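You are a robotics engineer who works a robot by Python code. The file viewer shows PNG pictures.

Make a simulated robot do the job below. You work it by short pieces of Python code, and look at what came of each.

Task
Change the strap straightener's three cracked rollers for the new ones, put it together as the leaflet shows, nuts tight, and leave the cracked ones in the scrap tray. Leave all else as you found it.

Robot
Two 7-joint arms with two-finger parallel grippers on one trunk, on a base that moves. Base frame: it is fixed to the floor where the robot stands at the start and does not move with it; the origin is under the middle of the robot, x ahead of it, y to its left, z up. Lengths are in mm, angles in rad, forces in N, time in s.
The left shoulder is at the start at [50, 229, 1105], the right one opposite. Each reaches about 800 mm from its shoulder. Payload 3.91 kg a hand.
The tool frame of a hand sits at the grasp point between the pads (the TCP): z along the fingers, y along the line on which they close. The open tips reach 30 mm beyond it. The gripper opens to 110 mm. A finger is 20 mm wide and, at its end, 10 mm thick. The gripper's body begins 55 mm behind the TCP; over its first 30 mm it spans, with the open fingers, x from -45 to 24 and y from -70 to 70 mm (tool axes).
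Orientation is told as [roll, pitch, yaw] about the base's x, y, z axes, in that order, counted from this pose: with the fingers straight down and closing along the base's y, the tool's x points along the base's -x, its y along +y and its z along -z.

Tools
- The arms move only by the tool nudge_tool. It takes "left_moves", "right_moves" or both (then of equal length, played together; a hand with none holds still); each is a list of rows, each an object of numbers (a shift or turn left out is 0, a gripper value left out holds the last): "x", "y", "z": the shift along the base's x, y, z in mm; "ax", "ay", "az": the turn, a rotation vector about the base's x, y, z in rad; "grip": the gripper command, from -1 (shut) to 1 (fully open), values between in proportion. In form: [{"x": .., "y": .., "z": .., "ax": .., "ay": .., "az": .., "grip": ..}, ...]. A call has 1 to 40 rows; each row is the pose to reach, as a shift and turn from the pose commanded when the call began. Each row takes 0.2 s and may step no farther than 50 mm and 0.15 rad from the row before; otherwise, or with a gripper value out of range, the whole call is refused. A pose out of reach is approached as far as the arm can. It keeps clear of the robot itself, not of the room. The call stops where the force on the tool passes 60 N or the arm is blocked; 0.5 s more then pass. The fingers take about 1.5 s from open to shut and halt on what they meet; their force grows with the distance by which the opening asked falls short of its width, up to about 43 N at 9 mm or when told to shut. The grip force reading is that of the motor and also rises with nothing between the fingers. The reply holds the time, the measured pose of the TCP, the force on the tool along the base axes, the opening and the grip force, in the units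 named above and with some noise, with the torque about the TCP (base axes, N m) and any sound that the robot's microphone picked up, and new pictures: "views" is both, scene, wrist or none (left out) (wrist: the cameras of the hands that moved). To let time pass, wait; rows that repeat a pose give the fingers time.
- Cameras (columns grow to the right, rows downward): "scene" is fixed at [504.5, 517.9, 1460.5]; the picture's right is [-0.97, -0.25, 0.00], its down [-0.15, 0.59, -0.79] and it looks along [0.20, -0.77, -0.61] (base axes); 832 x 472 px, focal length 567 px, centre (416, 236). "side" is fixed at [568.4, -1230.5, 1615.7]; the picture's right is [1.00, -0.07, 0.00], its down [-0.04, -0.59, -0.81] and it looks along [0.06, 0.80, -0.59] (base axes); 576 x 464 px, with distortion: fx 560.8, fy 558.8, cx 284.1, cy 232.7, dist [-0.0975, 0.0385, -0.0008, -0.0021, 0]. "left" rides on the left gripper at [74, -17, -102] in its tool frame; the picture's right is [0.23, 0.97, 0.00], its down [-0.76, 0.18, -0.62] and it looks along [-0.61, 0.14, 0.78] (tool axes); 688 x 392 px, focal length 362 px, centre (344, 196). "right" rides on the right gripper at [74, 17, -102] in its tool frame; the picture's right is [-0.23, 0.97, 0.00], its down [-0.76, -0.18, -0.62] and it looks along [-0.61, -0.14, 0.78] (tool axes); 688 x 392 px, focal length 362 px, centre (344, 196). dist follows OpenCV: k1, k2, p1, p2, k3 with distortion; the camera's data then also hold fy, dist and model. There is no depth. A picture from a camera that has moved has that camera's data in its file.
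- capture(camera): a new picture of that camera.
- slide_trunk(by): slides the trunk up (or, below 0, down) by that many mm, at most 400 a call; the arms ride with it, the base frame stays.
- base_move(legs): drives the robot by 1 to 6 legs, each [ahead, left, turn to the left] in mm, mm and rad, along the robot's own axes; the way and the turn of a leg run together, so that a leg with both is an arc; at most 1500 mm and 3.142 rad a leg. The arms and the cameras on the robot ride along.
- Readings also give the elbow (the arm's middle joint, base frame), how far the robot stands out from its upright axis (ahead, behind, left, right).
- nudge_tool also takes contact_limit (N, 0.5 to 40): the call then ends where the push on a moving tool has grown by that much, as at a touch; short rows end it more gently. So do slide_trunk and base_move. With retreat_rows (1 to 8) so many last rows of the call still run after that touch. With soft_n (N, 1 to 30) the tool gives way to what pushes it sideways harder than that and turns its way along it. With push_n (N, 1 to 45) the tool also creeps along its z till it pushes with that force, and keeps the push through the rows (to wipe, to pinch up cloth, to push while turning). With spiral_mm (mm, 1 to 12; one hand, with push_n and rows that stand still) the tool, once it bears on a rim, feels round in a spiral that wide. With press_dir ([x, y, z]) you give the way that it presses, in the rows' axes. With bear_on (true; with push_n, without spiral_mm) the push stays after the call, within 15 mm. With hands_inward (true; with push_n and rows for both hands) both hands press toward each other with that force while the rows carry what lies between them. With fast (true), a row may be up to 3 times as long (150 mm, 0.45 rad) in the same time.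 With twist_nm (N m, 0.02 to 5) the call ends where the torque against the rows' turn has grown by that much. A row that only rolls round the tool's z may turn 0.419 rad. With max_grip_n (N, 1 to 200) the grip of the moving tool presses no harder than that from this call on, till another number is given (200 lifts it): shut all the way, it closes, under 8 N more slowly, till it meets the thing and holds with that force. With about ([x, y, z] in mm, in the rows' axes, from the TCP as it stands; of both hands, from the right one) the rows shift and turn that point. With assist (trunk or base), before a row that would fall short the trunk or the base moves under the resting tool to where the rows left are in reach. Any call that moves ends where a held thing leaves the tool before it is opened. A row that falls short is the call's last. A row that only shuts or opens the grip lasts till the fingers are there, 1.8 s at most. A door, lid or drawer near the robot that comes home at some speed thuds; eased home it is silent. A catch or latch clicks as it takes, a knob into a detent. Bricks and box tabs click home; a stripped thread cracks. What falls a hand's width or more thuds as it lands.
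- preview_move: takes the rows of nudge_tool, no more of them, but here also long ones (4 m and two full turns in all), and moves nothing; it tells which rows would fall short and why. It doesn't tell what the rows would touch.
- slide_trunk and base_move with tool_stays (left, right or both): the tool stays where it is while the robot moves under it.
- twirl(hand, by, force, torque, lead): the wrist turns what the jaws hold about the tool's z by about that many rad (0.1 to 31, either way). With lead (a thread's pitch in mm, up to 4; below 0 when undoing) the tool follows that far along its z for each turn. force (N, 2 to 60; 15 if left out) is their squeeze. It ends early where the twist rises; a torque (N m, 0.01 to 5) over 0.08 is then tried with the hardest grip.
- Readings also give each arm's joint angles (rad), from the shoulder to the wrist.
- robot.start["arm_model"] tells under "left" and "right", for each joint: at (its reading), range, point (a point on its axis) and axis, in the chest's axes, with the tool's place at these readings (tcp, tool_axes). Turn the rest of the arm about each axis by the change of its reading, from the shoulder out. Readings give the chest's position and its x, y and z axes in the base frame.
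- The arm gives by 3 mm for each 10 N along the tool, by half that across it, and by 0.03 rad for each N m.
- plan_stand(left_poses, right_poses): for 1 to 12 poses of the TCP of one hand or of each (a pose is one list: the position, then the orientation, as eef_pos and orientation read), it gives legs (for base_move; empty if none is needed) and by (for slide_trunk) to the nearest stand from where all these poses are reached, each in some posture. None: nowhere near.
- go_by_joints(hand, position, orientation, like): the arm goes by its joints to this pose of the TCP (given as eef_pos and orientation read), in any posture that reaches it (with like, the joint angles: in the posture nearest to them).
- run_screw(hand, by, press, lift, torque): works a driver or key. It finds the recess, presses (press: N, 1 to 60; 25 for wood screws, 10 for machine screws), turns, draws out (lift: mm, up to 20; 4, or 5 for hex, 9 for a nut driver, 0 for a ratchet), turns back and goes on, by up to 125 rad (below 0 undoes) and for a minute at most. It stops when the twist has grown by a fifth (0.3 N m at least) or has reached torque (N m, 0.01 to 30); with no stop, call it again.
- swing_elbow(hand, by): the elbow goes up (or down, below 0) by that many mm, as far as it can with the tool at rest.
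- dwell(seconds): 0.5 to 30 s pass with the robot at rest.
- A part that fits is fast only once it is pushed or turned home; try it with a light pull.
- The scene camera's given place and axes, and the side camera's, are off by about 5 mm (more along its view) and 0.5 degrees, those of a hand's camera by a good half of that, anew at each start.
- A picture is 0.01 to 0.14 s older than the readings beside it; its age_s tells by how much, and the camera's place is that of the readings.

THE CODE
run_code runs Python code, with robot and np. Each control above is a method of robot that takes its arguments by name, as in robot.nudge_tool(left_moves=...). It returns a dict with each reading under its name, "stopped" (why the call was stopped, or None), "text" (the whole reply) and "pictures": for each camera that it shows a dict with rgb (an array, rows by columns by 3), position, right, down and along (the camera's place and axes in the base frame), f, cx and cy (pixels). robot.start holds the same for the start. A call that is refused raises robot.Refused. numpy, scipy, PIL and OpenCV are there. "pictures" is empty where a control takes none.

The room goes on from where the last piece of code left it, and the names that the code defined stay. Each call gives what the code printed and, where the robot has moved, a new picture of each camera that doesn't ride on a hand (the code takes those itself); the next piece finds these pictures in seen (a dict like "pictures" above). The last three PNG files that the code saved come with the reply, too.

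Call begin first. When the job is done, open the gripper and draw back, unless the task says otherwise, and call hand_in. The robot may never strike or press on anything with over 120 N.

Request:
begin()

```text
The code runs in /workdir/runs/start0.
time: 0.0
left_eef_pos: [415.2, -21.8, 1069.3]
left_orientation: [-0.001, -0.001, 0.001]
left_ft_force: [-0.8, -0.2, -0.2]
left_moment: [0.0, 0.01, 0.03]
left_gripper_width: 110.1
left_grasp_force: 0.2
left_joint angles: [1.623, 0.108, -1.14, 1.522, 1.606, -2.011, 1.435]
left_elbow: [360.2, 243.2, 1127.8]
right_eef_pos: [371.7, -417.8, 1093.8]
right_orientation: [-0.003, 0.0, -0.001]
right_ft_force: [0.1, 0.3, -0.2]
right_moment: [-0.01, -0.02, 0.01]
right_gripper_width: 110.2
right_grasp_force: 0.1
right_joint angles: [2.162, 1.349, -1.667, 1.787, -1.326, 2.011, -2.656]
right_elbow: [125.8, -525.9, 1150.6]
trunk travel left (down, up): [-325.0, 178.0]
robot x, y, heading: [1.7, 1.0, -0.006]
stands out: [461.0, 295.0, 308.0, 587.0]
chest position: [0.6, 0.2, 1104.4]
chest axes: [[1.0, 0.0, 0.0], [0.0, 1.0, 0.0], [0.0, 0.0, 1.0]]
at 0 s; pictures: scene, side
```

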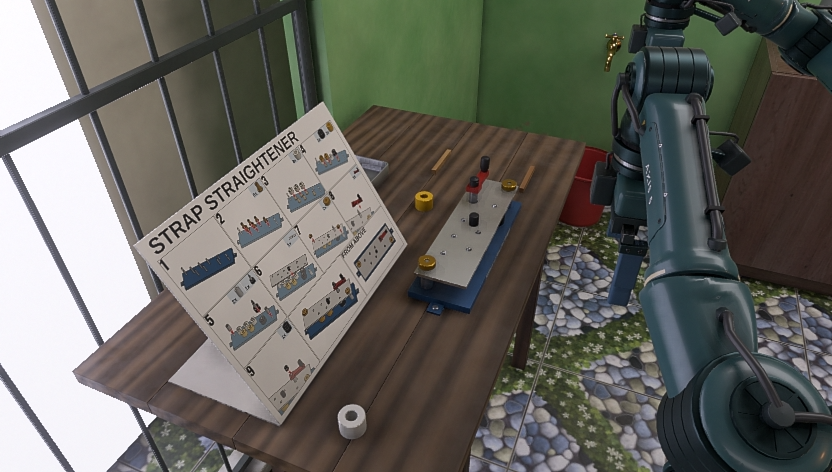

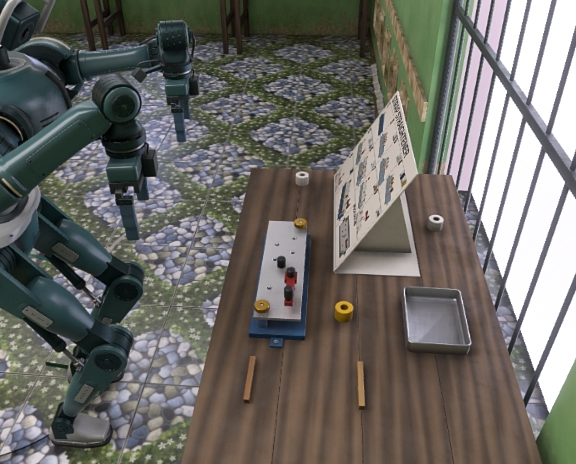

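```python
from PIL import Image
import cv2, json
print(robot.start.keys())
for k,v in robot.start.items():
    if k not in ('pictures','text'): print(k, v)
def save(p,name,scale=1,crop=None):
    im=p['rgb'] if isinstance(p,dict) else p
    im=np.asarray(im)
    if crop: im=im[crop[1]:crop[3],crop[0]:crop[2]]
    if scale!=1: im=cv2.resize(im,None,fx=scale,fy=scale,interpolation=cv2.INTER_CUBIC)
    Image.fromarray(im).save(name)
P=robot.start['pictures']
for k in P: print(k,{a:b for a,b in P[k].items() if a!='rgb'})
save(P['scene'],'a.png',3,(120,90,560,450))
l=robot.capture(camera='left'); print(l.keys())
r=robot.capture(camera='right')
save(l['pictures']['left'],'l.png',1.5);save(r['pictures']['right'],'r.png',1.5)
```

```text
dict_keys(['stopped', 'text', 'time', 'left_eef_pos', 'left_orientation', 'left_ft_force', 'left_moment', 'left_gripper_width', 'left_grasp_force', 'left_joint angles', 'left_elbow', 'right_eef_pos', 'right_orientation', 'right_ft_force', 'right_moment', 'right_gripper_width', 'right_grasp_force', 'right_joint angles', 'right_elbow', 'trunk travel left (down, up)', 'robot x, y, heading', 'stands out', 'chest position', 'chest axes', 'pictures', 'arm_model'])
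stopped None
time 0.0
left_eef_pos [415.2, -21.8, 1069.3]
left_orientation [-0.001, -0.001, 0.001]
left_ft_force [-0.8, -0.2, -0.2]
left_moment [0.0, 0.01, 0.03]
left_gripper_width 110.1
left_grasp_force 0.2
left_joint angles [1.623, 0.108, -1.14, 1.522, 1.606, -2.011, 1.435]
left_elbow [360.2, 243.2, 1127.8]
right_eef_pos [371.7, -417.8, 1093.8]
right_orientation [-0.003, 0.0, -0.001]
right_ft_force [0.1, 0.3, -0.2]
right_moment [-0.01, -0.02, 0.01]
right_gripper_width 110.2
right_grasp_force 0.1
right_joint angles [2.162, 1.349, -1.667, 1.787, -1.326, 2.011, -2.656]
right_elbow [125.8, -525.9, 1150.6]
trunk travel left (down, up) [-325.0, 178.0]
robot x, y, heading [1.7, 1.0, -0.006]
stands out [461.0, 295.0, 308.0, 587.0]
chest position [0.6, 0.2, 1104.4]
chest axes [[1.0, 0.0, 0.0], [0.0, 1.0, 0.0], [0.0, 0.0, 1.0]]
arm_model {'left': {'at': [1.62385, 0.10734, -1.13883, 1.52245, 1.6064, -2.0101, 1.43466], 'range': [[-1.15192, 2.96706], [-0.40143, 2.56563], [-2.56563, 2.56563], [0.03491, 2.51327], [-2.86234, 2.86234], [-2.00713, 2.00713], [-3.00197, 3.00197]], 'point': [[50.0, 164.6, 0.0], [50.0, 229.0, 0.0], [142.3, 239.0, 4.9], [359.3, 244.2, 24.8], [390.8, 161.1, 66.3], [415.9, -21.8, 153.0], [415.9, -21.8, 98.0]], 'axis': [[0.0, -1.0, 0.0], [-0.0531, 0.0, 0.9986], [-0.9928, -0.1072, -0.0528], [0.093, -0.4162, -0.9045], [-0.1229, 0.8967, -0.4252], [-0.9907, -0.1358, 0.0001], [0.0001, 0.0, 1.0]], 'slides': [False, False, False, False, False, False, False], 'tcp': [415.9, -21.8, -37.0], 'tool_axes': [[-1.0, 0.0, 0.0001], [0.0, 1.0, 0.0], [-0.0001, 0.0, -1.0]]}, 'right': {'at': [2.16211, 1.34966, -1.66644, 1.78634, -1.32715, 2.00992, -2.65657], 'range': [[-1.15192, 2.96706], [-0.40143, 2.56563], [-2.56563, 2.56563], [0.03491, 2.51327], [-2.86234, 2.86234], [-2.00713,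 2.00713], [-3.00197, 3.00197]], 'point': [[50.0, -164.6, 0.0], [50.0, -229.0, 0.0], [66.9, -319.7, 11.4], [123.7, -527.1, 47.2], [207.8, -504.7, 92.3], [371.1, -418.6, 179.1], [371.1, -418.6, 124.1]], 'axis': [[0.0, -1.0, 0.0], [0.5574, 0.0, -0.8302], [0.1822, -0.9756, 0.1223], [-0.4776, 0.0209, 0.8783], [0.8006, 0.4221, 0.4253], [-0.4663, 0.8846, 0.0], [0.0001, 0.0, -1.0]], 'slides': [False, False, False, False, False, False, False], 'tcp': [371.1, -418.6, -10.9], 'tool_axes': [[-1.0, -0.0001, -0.0001], [-0.0001, 1.0, 0.0], [0.0001, 0.0, -1.0]]}}
scene {'position': array([ 504.5,  517.9, 1460.5]), 'right': array([-0.9682, -0.2502,  0.    ]), 'down': array([-0.1519,  0.5877, -0.7947]), 'along': array([ 0.1989, -0.7694, -0.607 ]), 'f': 567.1, 'cx': 416.0, 'cy': 236.0, 'age_s': 0.066}
right {'position': array([ 297.9, -399.9, 1196.1]), 'right': array([ 2.263e-01,  9.741e-01, -3.000e-04]), 'down': array([ 0.7617, -0.1767,  0.6234]), 'along': array([ 0.6072, -0.1413, -0.7819]), 'f': 361.9, 'cx': 344.0, 'cy': 196.0, 'age_s': 0.025}
left {'position': array([ 341.7,  -38.9, 1170.7]), 'right': array([-2.266e-01,  9.739e-01,  6.000e-04]), 'down': array([0.7618, 0.1769, 0.6232]), 'along': array([ 0.6069,  0.1417, -0.7821]), 'f': 361.9, 'cx': 344.0, 'cy': 196.0, 'age_s': 0.03}
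side {'position': array([  568.4, -1230.5,  1615.7]), 'right': array([ 0.9972, -0.0748,  0.    ]), 'down': array([-0.0442, -0.5898, -0.8063]), 'along': array([ 0.0603,  0.8041, -0.5915]), 'f': 560.8, 'cx': 284.1, 'cy': 232.7, 'fy': 558.8, 'dist': array([-0.0975,  0.0385, -0.0008, -0.0021,  0.    ]), 'model': 'radial', 'age_s': 0.068}
dict_keys(['stopped', 'text', 'taken', 'pictures'])
at 0 s; pictures: a.png, l.png, r.png
```

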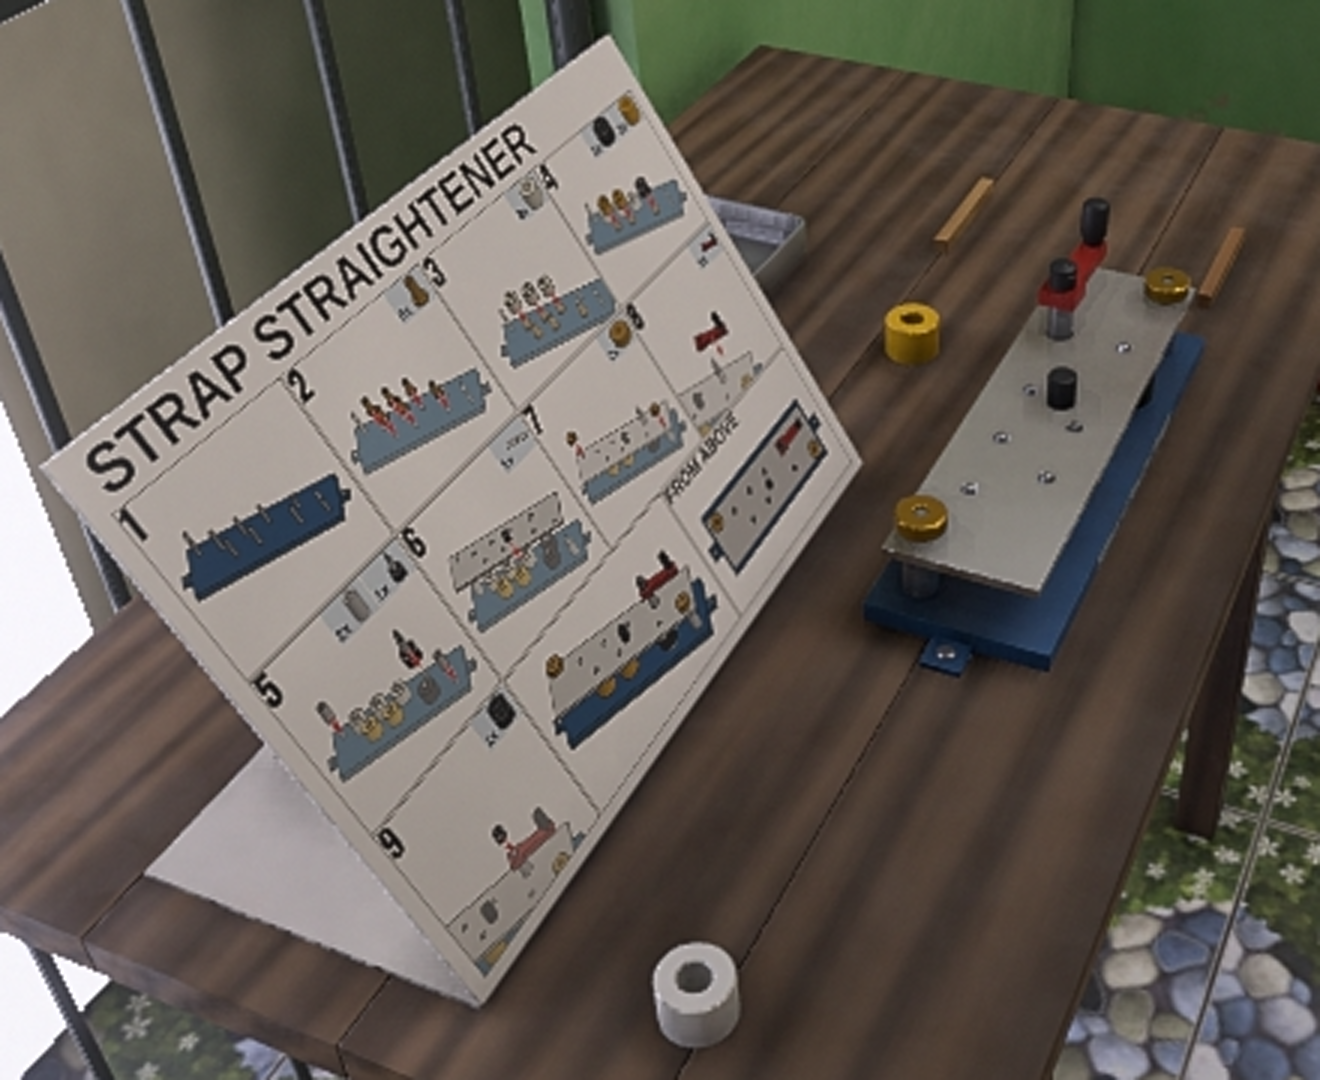

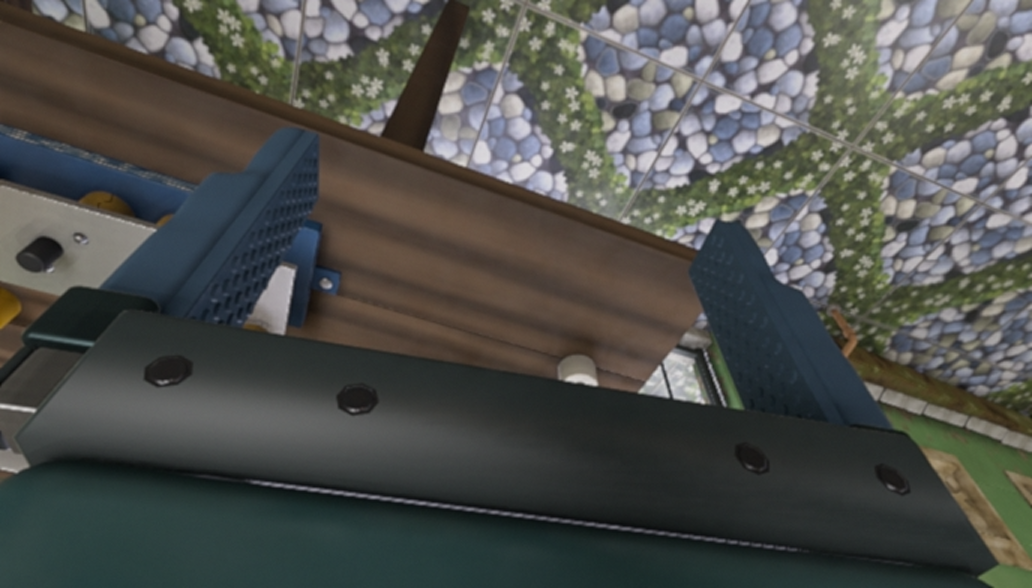

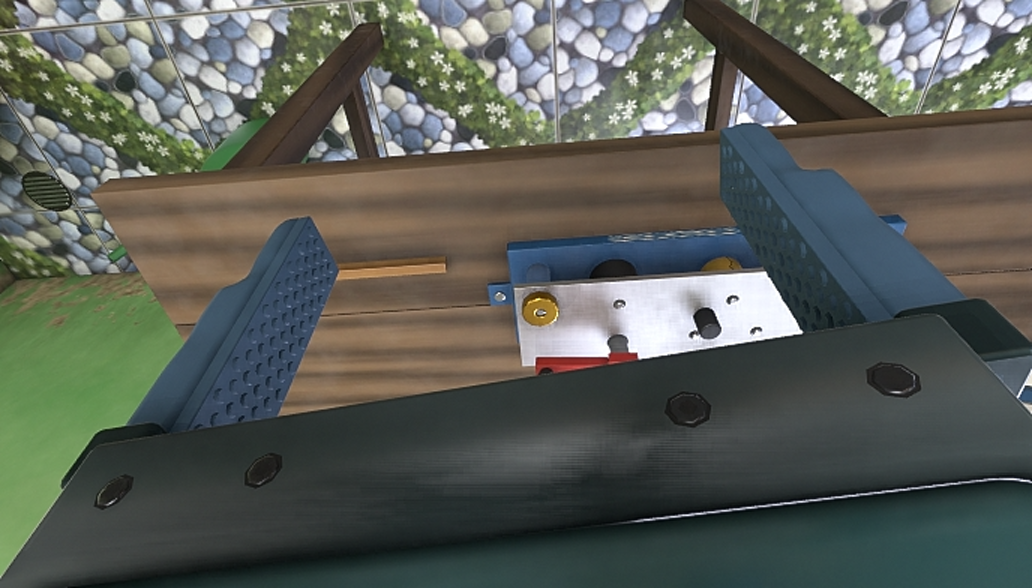

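```python
from scipy.spatial.transform import Rotation as Rot
np.set_printoptions(precision=3,suppress=True,linewidth=150)
def ray(p,u,v):
    f=p['f'];fy=p.get('fy',f)
    if p.get('dist') is not None:
        K=np.array([[f,0,p['cx']],[0,fy,p['cy']],[0,0,1.]])
        x,y=cv2.undistortPoints(np.array([[[u,v]]],float),K,np.array(p['dist'],float))[0,0]
    else: x=(u-p['cx'])/f;y=(v-p['cy'])/fy
    d=np.array(p['along'])+x*np.array(p['right'])+y*np.array(p['down'])
    return np.array(p['position'],float),d/np.linalg.norm(d)
def onz(p,u,v,z):
    o,d=ray(p,u,v);return o+d*(z-o[2])/d[2]
def tri(*obs):
    A=np.zeros((3,3));b=np.zeros(3);rs=[]
    for p,u,v in obs:
        o,d=ray(p,u,v);M=np.eye(3)-np.outer(d,d);A+=M;b+=M@o;rs.append((o,M))
    X=np.linalg.solve(A,b)
    return X,[round(float(np.linalg.norm(M@(X-o))),2) for o,M in rs]
def proj(p,X):
    d=np.array(X,float)-p['position'];z=d@p['along'];x=d@p['right']/z;y=d@p['down']/z
    if p.get('dist') is not None:
        k1,k2,p1,p2,k3=p['dist'];r2=x*x+y*y;s=1+k1*r2+k2*r2*r2+k3*r2**3
        x,y=x*s+2*p1*x*y+p2*(r2+2*x*x),y*s+p1*(r2+2*y*y)+2*p2*x*y
    return np.array([p['cx']+p['f']*x,p['cy']+p.get('fy',p['f'])*y])
S=P['scene'];D=P['side']
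pts={'nutA':((427,261),(300,222)),'nutB':((509,185),(262,305)),'knob':((474,215),(281,258)),'yel':((424,196),(344,306)),'wh':((351,414),(302,174)),
'capax':((474,179),(291,269)),'caphandle':((485,158),(288,288)),'tabA':((435,308),(0,0)),'railA':((449,151),(361,407)),'railB':((532,167),(247,401))}
for k,(a,b) in pts.items():
    if b[0]: print(k,*tri((S,*a),(D,*b)))
save(D,'a.png',3,(180,80,540,440))
```

```text
nutA [ 674.919 -176.294  866.625] [9.68, 9.68]
nutB [ 574.61  -443.085  864.713] [10.24, 10.24]
knob [ 621.295 -313.336  873.659] [9.46, 9.46]
yel [ 740.469 -421.815  827.188] [10.13, 10.13]
wh [708.553 106.192 828.561] [10.14, 10.14]
capax [ 635.924 -386.613  903.469] [9.55, 9.55]
caphandle [ 625.501 -452.403  913.139] [8.68, 8.68]
railA [ 735.528 -652.57   807.7  ] [9.34, 9.34]
railB [ 539.388 -622.682  807.85 ] [10.16, 10.16]
at 0 s; pictures: a.png
```

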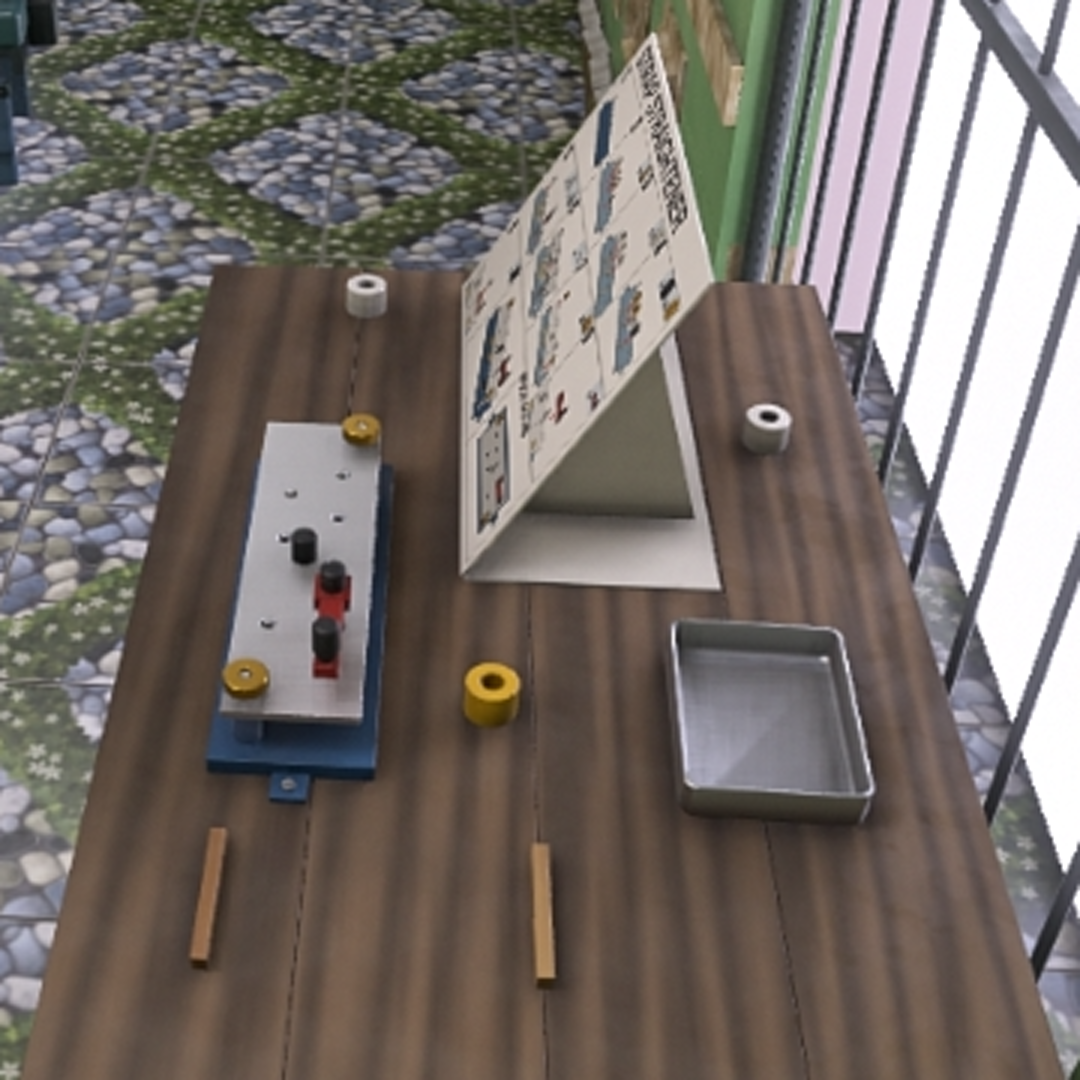

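```python
pts={'TL':((136,245),(398,92)),'TR':((323,101),(417,174)),'BR':((407,244),(334,272)),'BL':((280,425),(334,175))}
for k,(a,b) in pts.items(): print(k,*tri((S,*a),(D,*b)))
for k,b,z in [('wh2',(436,218),828),('tray1',(404,287),830),('tray2',(460,289),830),('tray3',(471,346),830),('tray4',(407,343),830),('tabL',(251,168),800),('tabLb',(451,175),800),('tabnear',(188,440),800),('tabfar',(531,410),800),('lfoot',(420,276),800)]:
    print(k,onz(D,*b,z))
for k,a in [('c1',(585,140)),('c2',(374,105)),('c3',(73,375)),('e',(465,470))]: print(k,onz(S,*a,800))
```

```text
TL [ 953.886  101.003 1060.647] [9.58, 9.58]
TR [ 889.129 -315.04  1064.32 ] [8.21, 8.21]
BR [ 740.566 -288.501  804.493] [10.41, 10.41]
BL [802.188 130.436 805.757] [10.99, 10.99]
wh2 [1029.801 -126.282  828.   ]
tray1 [ 885.624 -374.6    830.   ]
tray2 [1002.847 -390.736  830.   ]
tray3 [ 972.068 -549.168  830.   ]
tray4 [ 852.84 -530.77  830.  ]
tabL [579.095 205.669 800.   ]
tabLb [1155.283  124.807  800.   ]
tabnear [ 450.366 -688.709  800.   ]
tabfar [1044.1   -679.969  800.   ]
lfoot [ 942.845 -308.529  800.   ]
c1 [ 415.146 -801.011  800.   ]
c2 [ 981.353 -865.152  800.   ]
c3 [1120.087  127.408  800.   ]
e [541.636 130.381 800.   ]
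at 0 s; pictures: none, as the robot has not moved
```

```python
R0=np.diag([-1.,1,-1])
ST=dict(robot.start)
def upd(r):
    for k,v in r.items():
        if k not in('pictures',): ST[k]=v
    return r
def Rm(o): return Rot.from_euler('xyz',o).as_matrix()@R0
def ori(R): return Rot.from_matrix(R@R0).as_euler('xyz')
def pose(h): return np.array(ST[h+'_eef_pos'],float),Rm(ST[h+'_orientation'])
def brief(h,r=None):
    print(h,'t',ST['time'],'pos',ST[h+'_eef_pos'],'ori',ST[h+'_orientation'],'F',ST[h+'_ft_force'],'M',ST[h+'_moment'],'w',ST[h+'_gripper_width'],'gf',ST[h+'_grasp_force'],'STOP:',ST['stopped'])
def mkrows(h,pos=None,o=None,step=40,astep=0.12,grip=None):
    p,R=pose(h)
    d=np.zeros(3) if pos is None else np.array(pos,float)-p
    rv=np.zeros(3) if o is None else Rot.from_matrix(Rm(o)@R.T).as_rotvec()
    n=int(max(1,np.ceil(np.linalg.norm(d)/step),np.ceil(np.linalg.norm(rv)/astep)))
    rows=[]
    for i in range(1,n+1):
        s=i/n;row=dict(zip(['x','y','z','ax','ay','az'],[float(x) for x in np.r_[d*s,rv*s]]))
        if grip is not None: row['grip']=float(grip)
        rows.append(row)
    return rows
def nud(h,rows,quiet=False,**kw):
    r=upd(robot.nudge_tool(**{h+'_moves':rows},**kw))
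    if not quiet or r['stopped']: brief(h)
    ex=[l for l in r['text'].split('\n') if not any(l.startswith(k) for k in ('time','left_','right_','trunk travel','robot x','stands out','chest'))]
    if ex: print('   >>',' | '.join(ex))
    return r
def go(h,pos=None,o=None,step=40,astep=0.12,grip=None,hold=0,quiet=False,**kw):
    rows=mkrows(h,pos,o,step,astep,grip); rows+= [rows[-1]]*hold
    assert len(rows)<=40,len(rows)
    return nud(h,rows,quiet,**kw)
def prev(h,pos=None,o=None):
    r=robot.preview_move(**{h+'_moves':mkrows(h,pos,o)});print(r['text'])
def cap(c):
    return robot.capture(camera=c)['pictures'][c]
def g(w): return w/55.-1
prev('left',[380,280,1100],[0,0,0])
go('left',[380,280,1100],[0,0,0])
prev('right',[600,-80,1060],[0,-0.6,-0.145])
```

```text
every row is in reach
left t 2.1 pos [380.4, 282.1, 1099.7] ori [-0.002, -0.002, 0.001] F [0.1, 0.0, -0.2] M [0.01, 0.0, 0.0] w 110.1 gf 0.1 STOP: None
   >> left joints allow a turn about the tool's z of: [3.84, -2.094]
every row is in reach
at 2 s; pictures: scene, side
```

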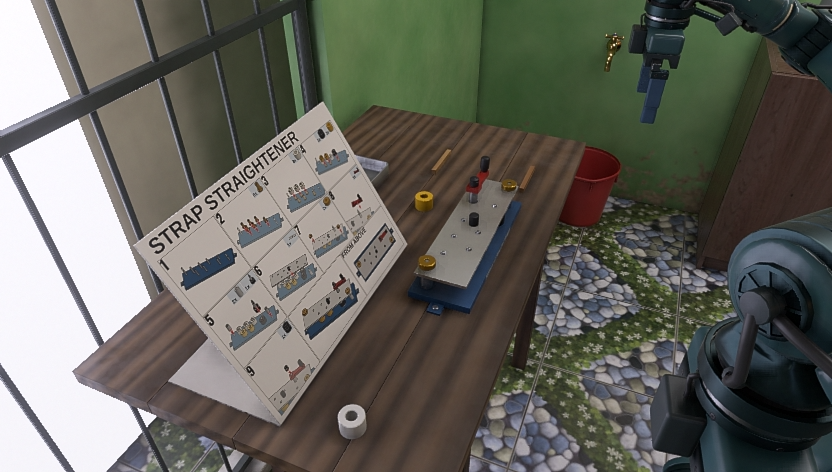

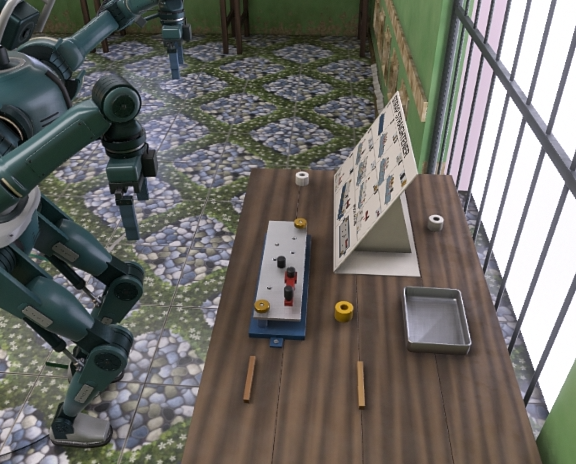

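```python
go('right',[640,-70,1060],[0,-0.6,-0.145])
p=cap('right');save(p['rgb'][::-1,::-1],'r.png',2)
```

```text
right t 5.0 pos [640.4, -71.2, 1060.0] ori [0.001, -0.595, -0.145] F [-0.4, -1.1, 0.8] M [0.02, 0.0, -0.01] w 110.2 gf 0.1 STOP: None
   >> right joints allow a turn about the tool's z of: [5.411, -0.873]
at 5 s; pictures: scene, side, r.png
```

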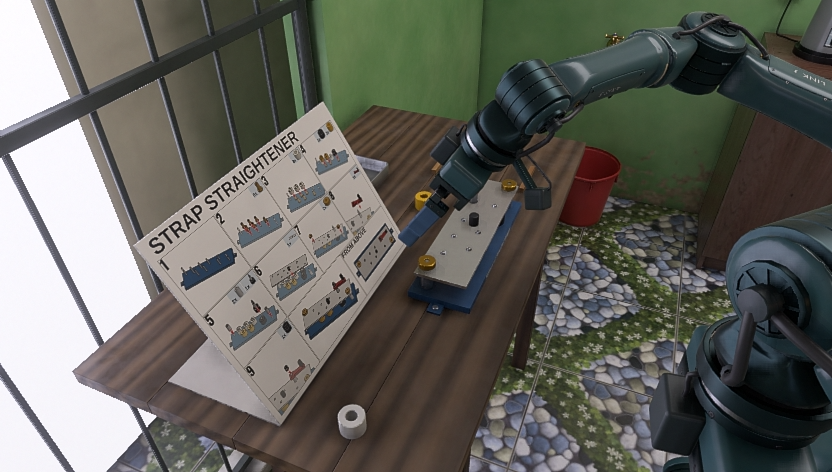

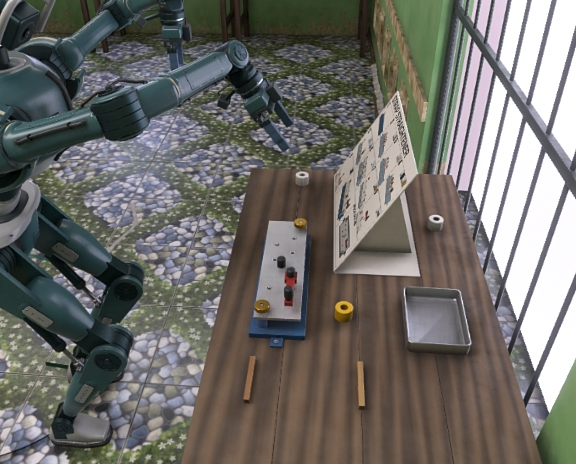

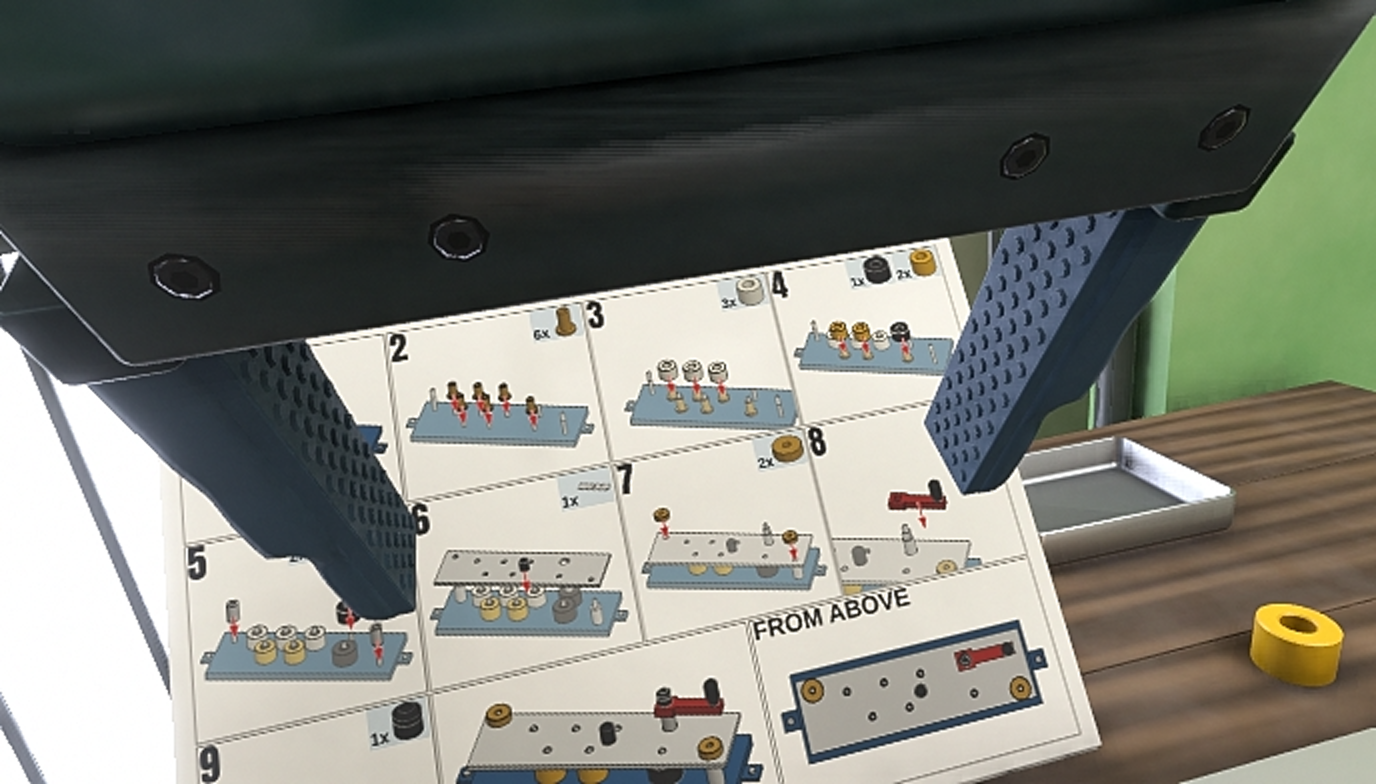

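```python
go('right',[480,-120,1100],[0,-0.6,0])
r=upd(robot.base_move(legs=[[160,-110,-0.14]]));print(r['text'])
```

```text
right t 6.4 pos [477.6, -119.7, 1099.5] ori [0.006, -0.61, 0.001] F [0.7, -0.9, 0.0] M [0.0, -0.01, -0.01] w 110.2 gf 0.1 STOP: None
   >> right joints allow a turn about the tool's z of: [4.887, -1.047]
time: 8.2
left_eef_pos: [567.6, 100.6, 1100.0]
left_orientation: [-0.001, -0.001, -0.144]
left_ft_force: [-0.1, 0.1, -0.1]
left_moment: [-0.01, -0.01, -0.02]
left_gripper_width: 110.1
left_grasp_force: 0.1
left_joint angles: [2.039, 1.077, -1.518, 1.925, 1.957, -1.92, 0.923]
left_elbow: [415.9, 334.9, 1181.9]
right_eef_pos: [605.5, -309.1, 1098.3]
right_orientation: [0.005, -0.604, -0.144]
right_ft_force: [-0.3, -0.1, 0.1]
right_moment: [0.02, 0.0, -0.02]
right_gripper_width: 110.2
right_grasp_force: 0.1
right_joint angles: [2.075, 0.663, -1.646, 1.976, -1.696, 1.471, -1.82]
right_elbow: [364.9, -562.4, 1226.9]
trunk travel left (down, up): [-325.0, 178.0]
robot x, y, heading: [148.4, -120.4, -0.145]
stands out: [503.0, 295.0, 556.0, 464.0]
chest position: [150.5, -122.7, 1105.4]
chest axes: [[0.9894, -0.1451, -0.0003], [0.1451, 0.9894, 0.0002], [0.0003, -0.0003, 1.0]]
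at 8 s; pictures: scene, side
```

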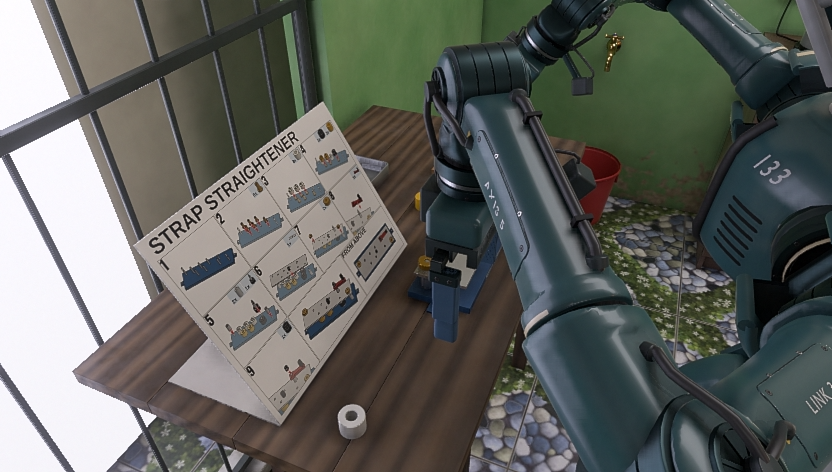

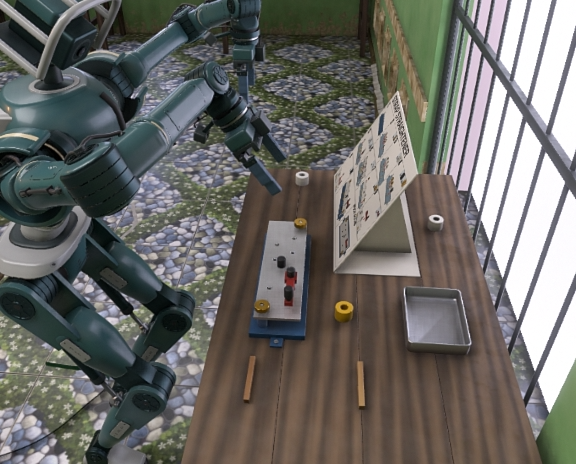

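```python
go('left',[520,250,1100],[0,0,-0.145])
TL=np.array([953.9,101,1060.6]);TR=np.array([889.1,-315,1064.3]);BR=np.array([740.6,-288.5,804.5]);BL=np.array([802.2,130.4,805.8])
eu=(TR-TL+BR-BL);eu/=np.linalg.norm(eu);ev=(BL-TL+BR-TR);ev/=np.linalg.norm(ev);en=np.cross(ev,eu);print(en)
def rect(p,O,e1,e2,u0,u1,v0,v1,s):
    U,V=np.meshgrid(np.arange(u0,u1,1/s),np.arange(v0,v1,1/s))
    X=O+U[...,None]*e1+V[...,None]*e2-p['position']
    z=X@p['along'];x=X@p['right']/z;y=X@p['down']/z
    if p.get('dist') is not None:
        k1,k2,p1,p2,k3=p['dist'];r2=x*x+y*y;q=1+k1*r2+k2*r2*r2
        x,y=x*q+2*p1*x*y+p2*(r2+2*x*x),y*q+p1*(r2+2*y*y)+2*p2*x*y
    return cv2.remap(np.asarray(p['rgb']),(p['cx']+p['f']*x).astype('f4'),(p['cy']+p.get('fy',p['f'])*y).astype('f4'),cv2.INTER_CUBIC)
def leafview(u,v,d=85):
    X=TL+eu*u+ev*(v-12)+en*d
    go('right',X,[0,-0.6,-0.145],quiet=True,contact_limit=None) if False else go('right',X,[0,-0.6,-0.145],quiet=True)
    return cap('right')
LV={}
LV[0]=leafview(310,85);save(rect(LV[0],TL,eu,ev,190,430,20,190,5),'a.png')
LV[1]=leafview(120,85);save(rect(LV[1],TL,eu,ev,0,240,20,190,5),'b.png')
```

```text
left t 9.7 pos [524.5, 242.1, 1100.9] ori [-0.003, -0.002, -0.146] F [-0.4, -0.4, -1.0] M [-0.02, 0.01, -0.01] w 110.1 gf 0.0 STOP: None
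   >> left hand out of reach, approached as far as the arm can: row 4 (row 4: joint 1, 6 at its end (1 is at the shoulder); short by 6.0 mm and 0.0 rad) | left joints allow a turn about the tool's z of: [3.491, -2.443]
[-0.85  0.13  0.51]
   >> right joints allow a turn about the tool's z of: [5.236, -0.873]
   >> right hand out of reach, approached as far as the arm can: row 3 (row 3: joint 2 at its end (1 is at the shoulder); short by 28.0 mm and 0.0 rad) | right joints allow a turn about the tool's z of: [5.236, -0.698]
at 12 s; pictures: scene, side, a.png, b.png
```

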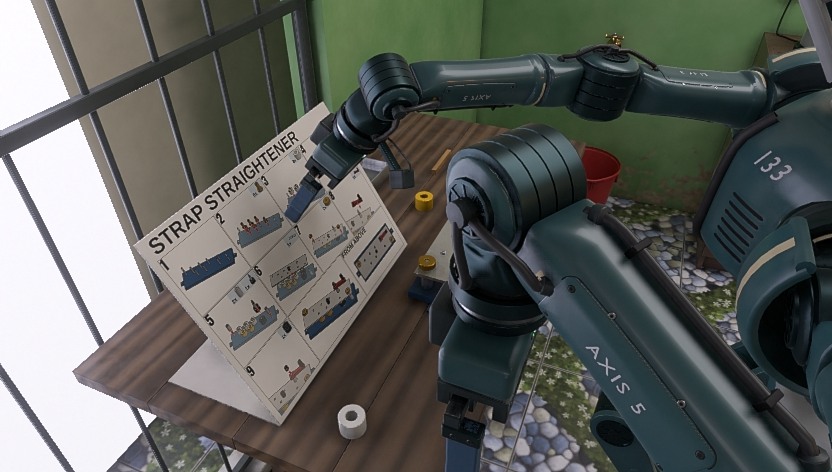

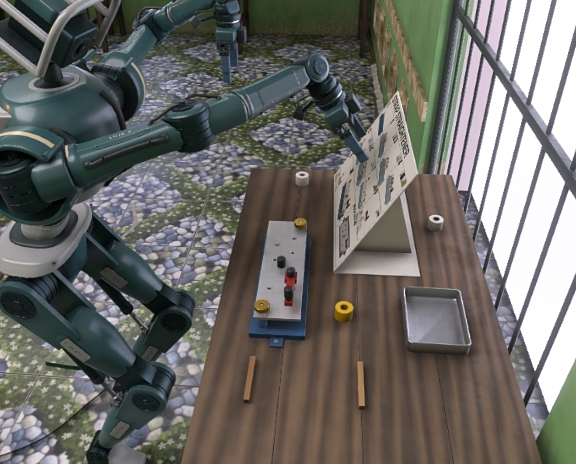

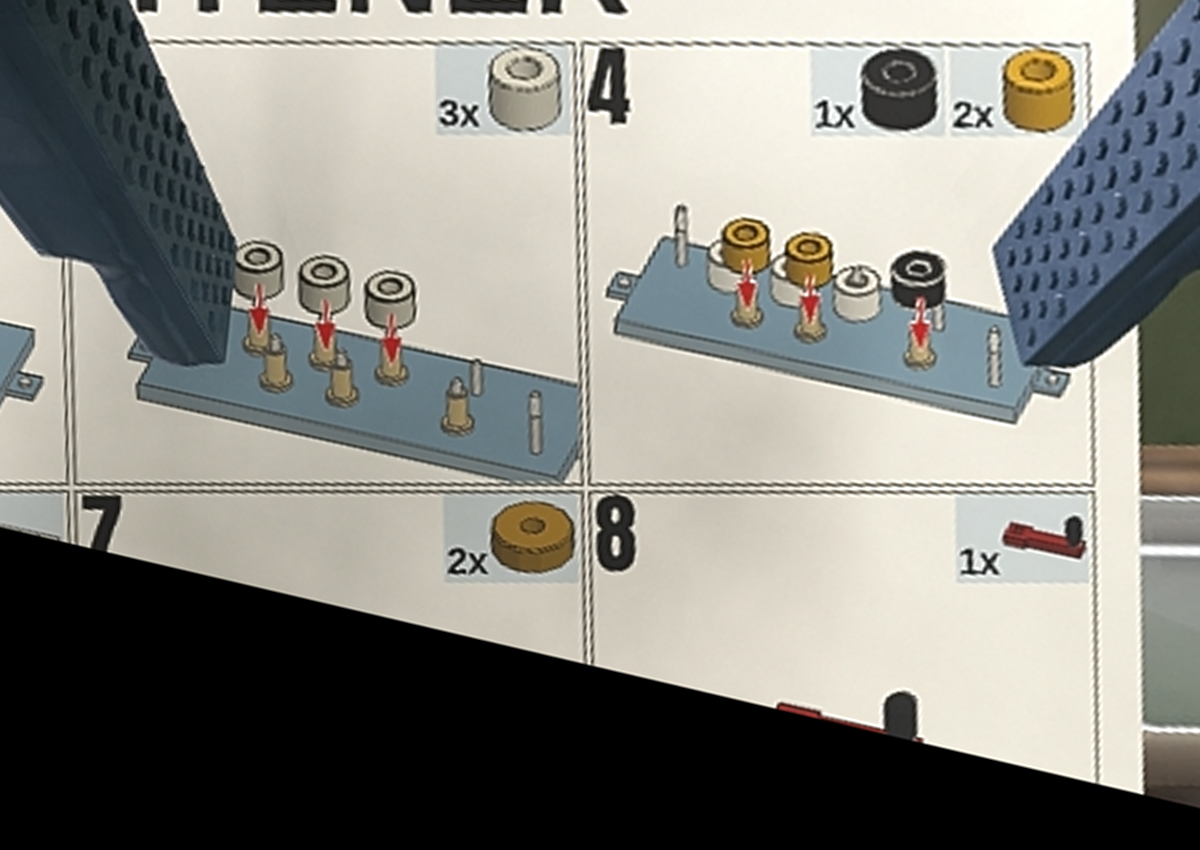

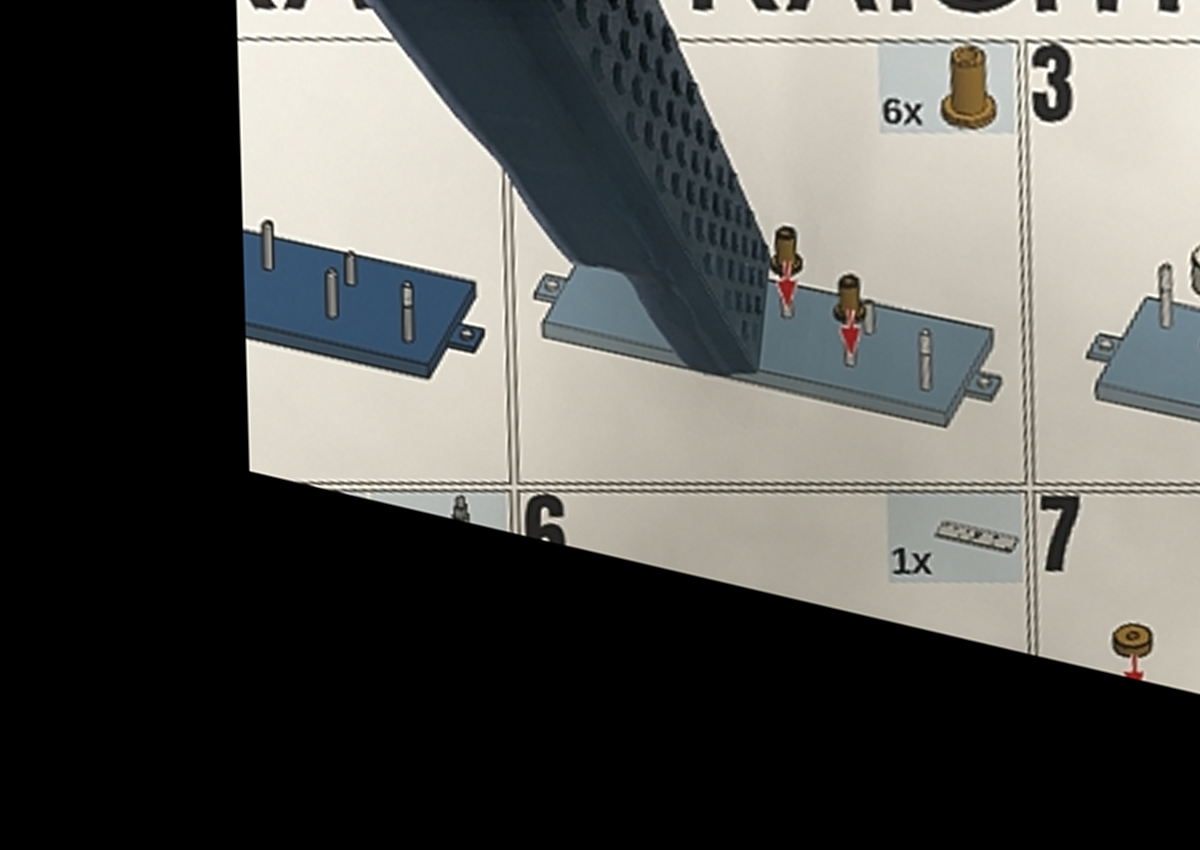

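```python
LV[2]=leafview(310,175);save(rect(LV[2],TL,eu,ev,190,430,110,240,5),'a.png')
def leafview2(u,v,d,yaw):
    X=TL+eu*u+ev*(v-12)+en*d
    go('right',X,[0,-0.6,yaw],quiet=True)
    return cap('right')
LV[3]=leafview2(120,175,90,0.2);save(rect(LV[3],TL,eu,ev,0,240,110,240,5),'b.png')
LV[4]=leafview2(130,255,110,0.2);save(rect(LV[4],TL,eu,ev,0,270,190,305,5),'c.png')
```

```text
>> right joints allow a turn about the tool's z of: [5.236, -1.222]
   >> right hand out of reach, approached as far as the arm can: row 5 (row 5: joint 2 at its end (1 is at the shoulder); short by 31.0 mm and 0.052 rad) | right joints allow a turn about the tool's z of: [5.236, -0.698]
   >> right joints allow a turn about the tool's z of: [5.236, -0.873]
at 16 s; pictures: scene, side, a.png, b.png, c.png
```

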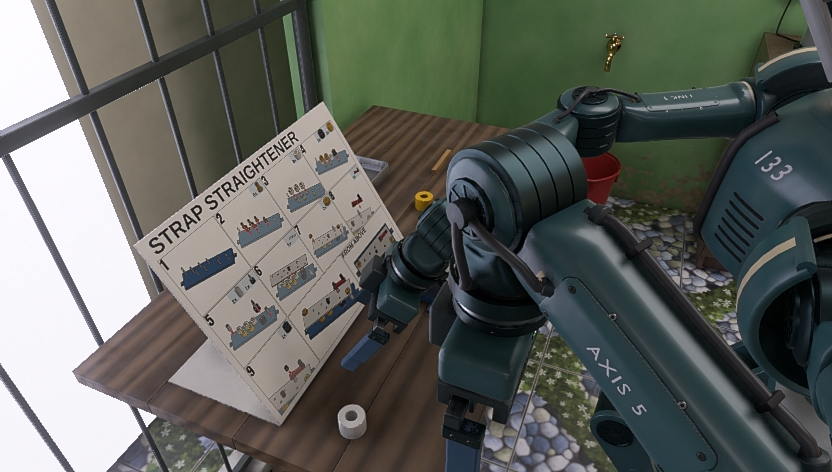

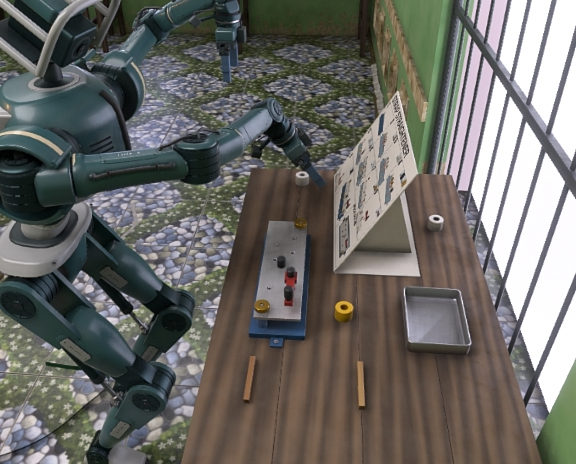

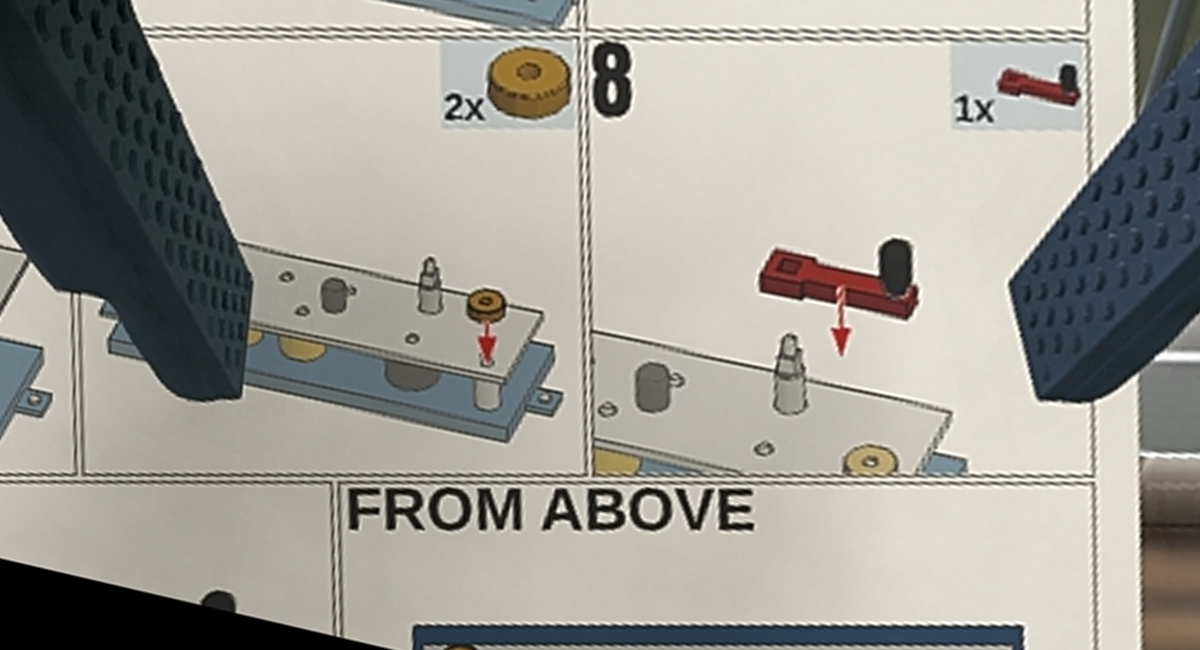

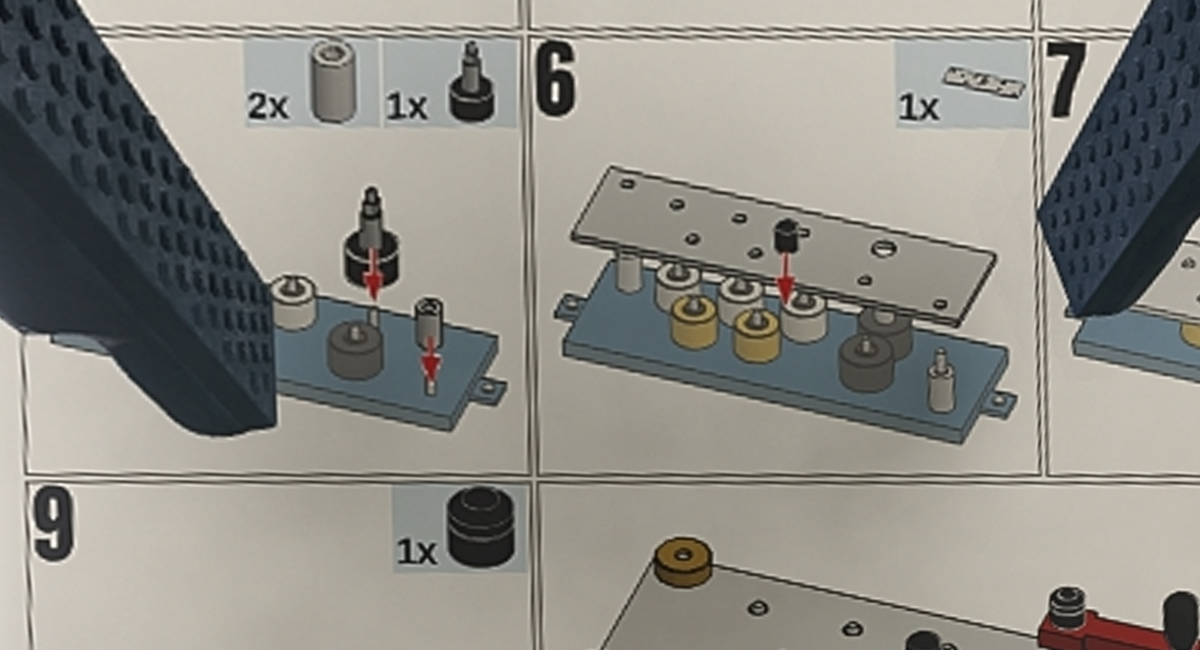

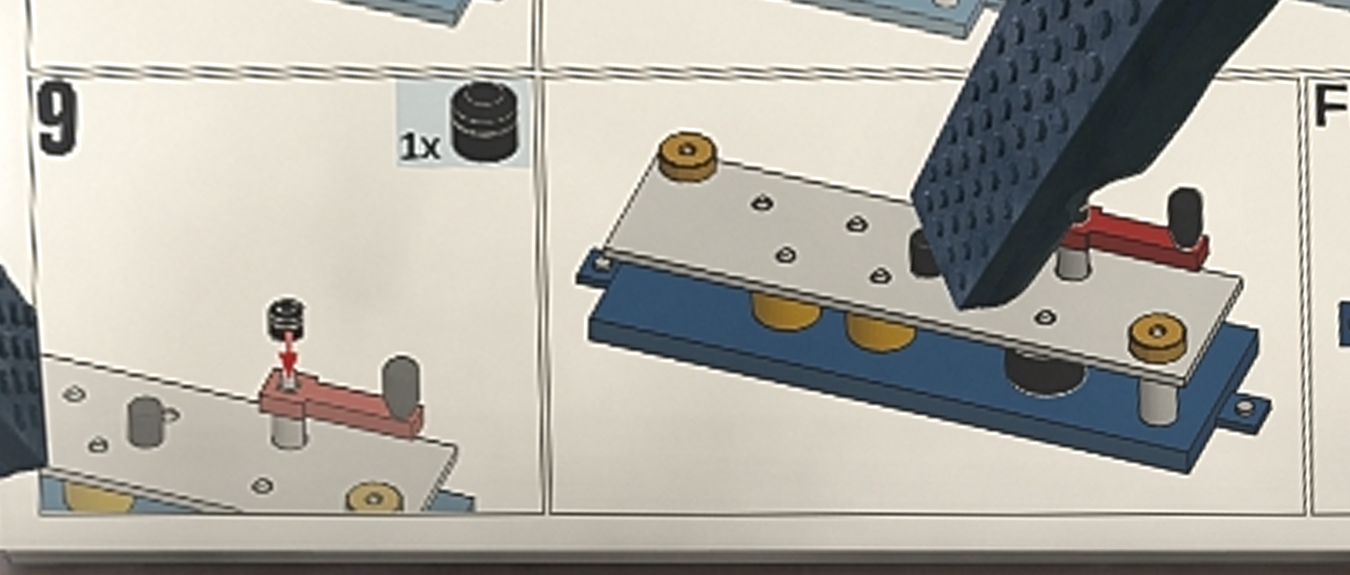

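```python
go('right',[660,-60,1020],[0,-0.3,0],quiet=True)
YAW=-0.145
V={}
def shot(name,h='right'):
    p=cap(h);V[name]=p;return p
def show(p,fn,scale=2,crop=None):
    save(p,fn,scale,crop)
go('right',[625,-220,990],[0,0,YAW]);show(shot('a1'),'a.png',2)
go('right',[595,-410,990],[0,0,YAW]);show(shot('a2'),'b.png',2)
print({a:b for a,b in V['a2'].items() if a!='rgb'})
```

```text
>> right joints allow a turn about the tool's z of: [5.236, -0.873]
right t 19.2 pos [625.0, -220.5, 988.5] ori [-0.004, -0.001, -0.143] F [0.3, -0.4, 0.4] M [0.01, -0.01, 0.01] w 110.2 gf 0.0 STOP: None
   >> right joints allow a turn about the tool's z of: [4.887, -1.047]
right t 20.7 pos [593.7, -411.6, 990.4] ori [0.004, 0.004, -0.144] F [1.1, -0.1, -0.3] M [0.02, 0.01, 0.03] w 110.2 gf 0.0 STOP: None
   >> right joints allow a turn about the tool's z of: [5.236, -0.698]
{'position': array([ 524.5, -383.4, 1093.1]), 'right': array([0.363, 0.932, 0.003]), 'down': array([ 0.73 , -0.286,  0.621]), 'along': array([ 0.579, -0.223, -0.784]), 'f': 361.9, 'cx': 344.0, 'cy': 196.0, 'age_s': 0.041}
at 21 s; pictures: scene, side, a.png, b.png
```

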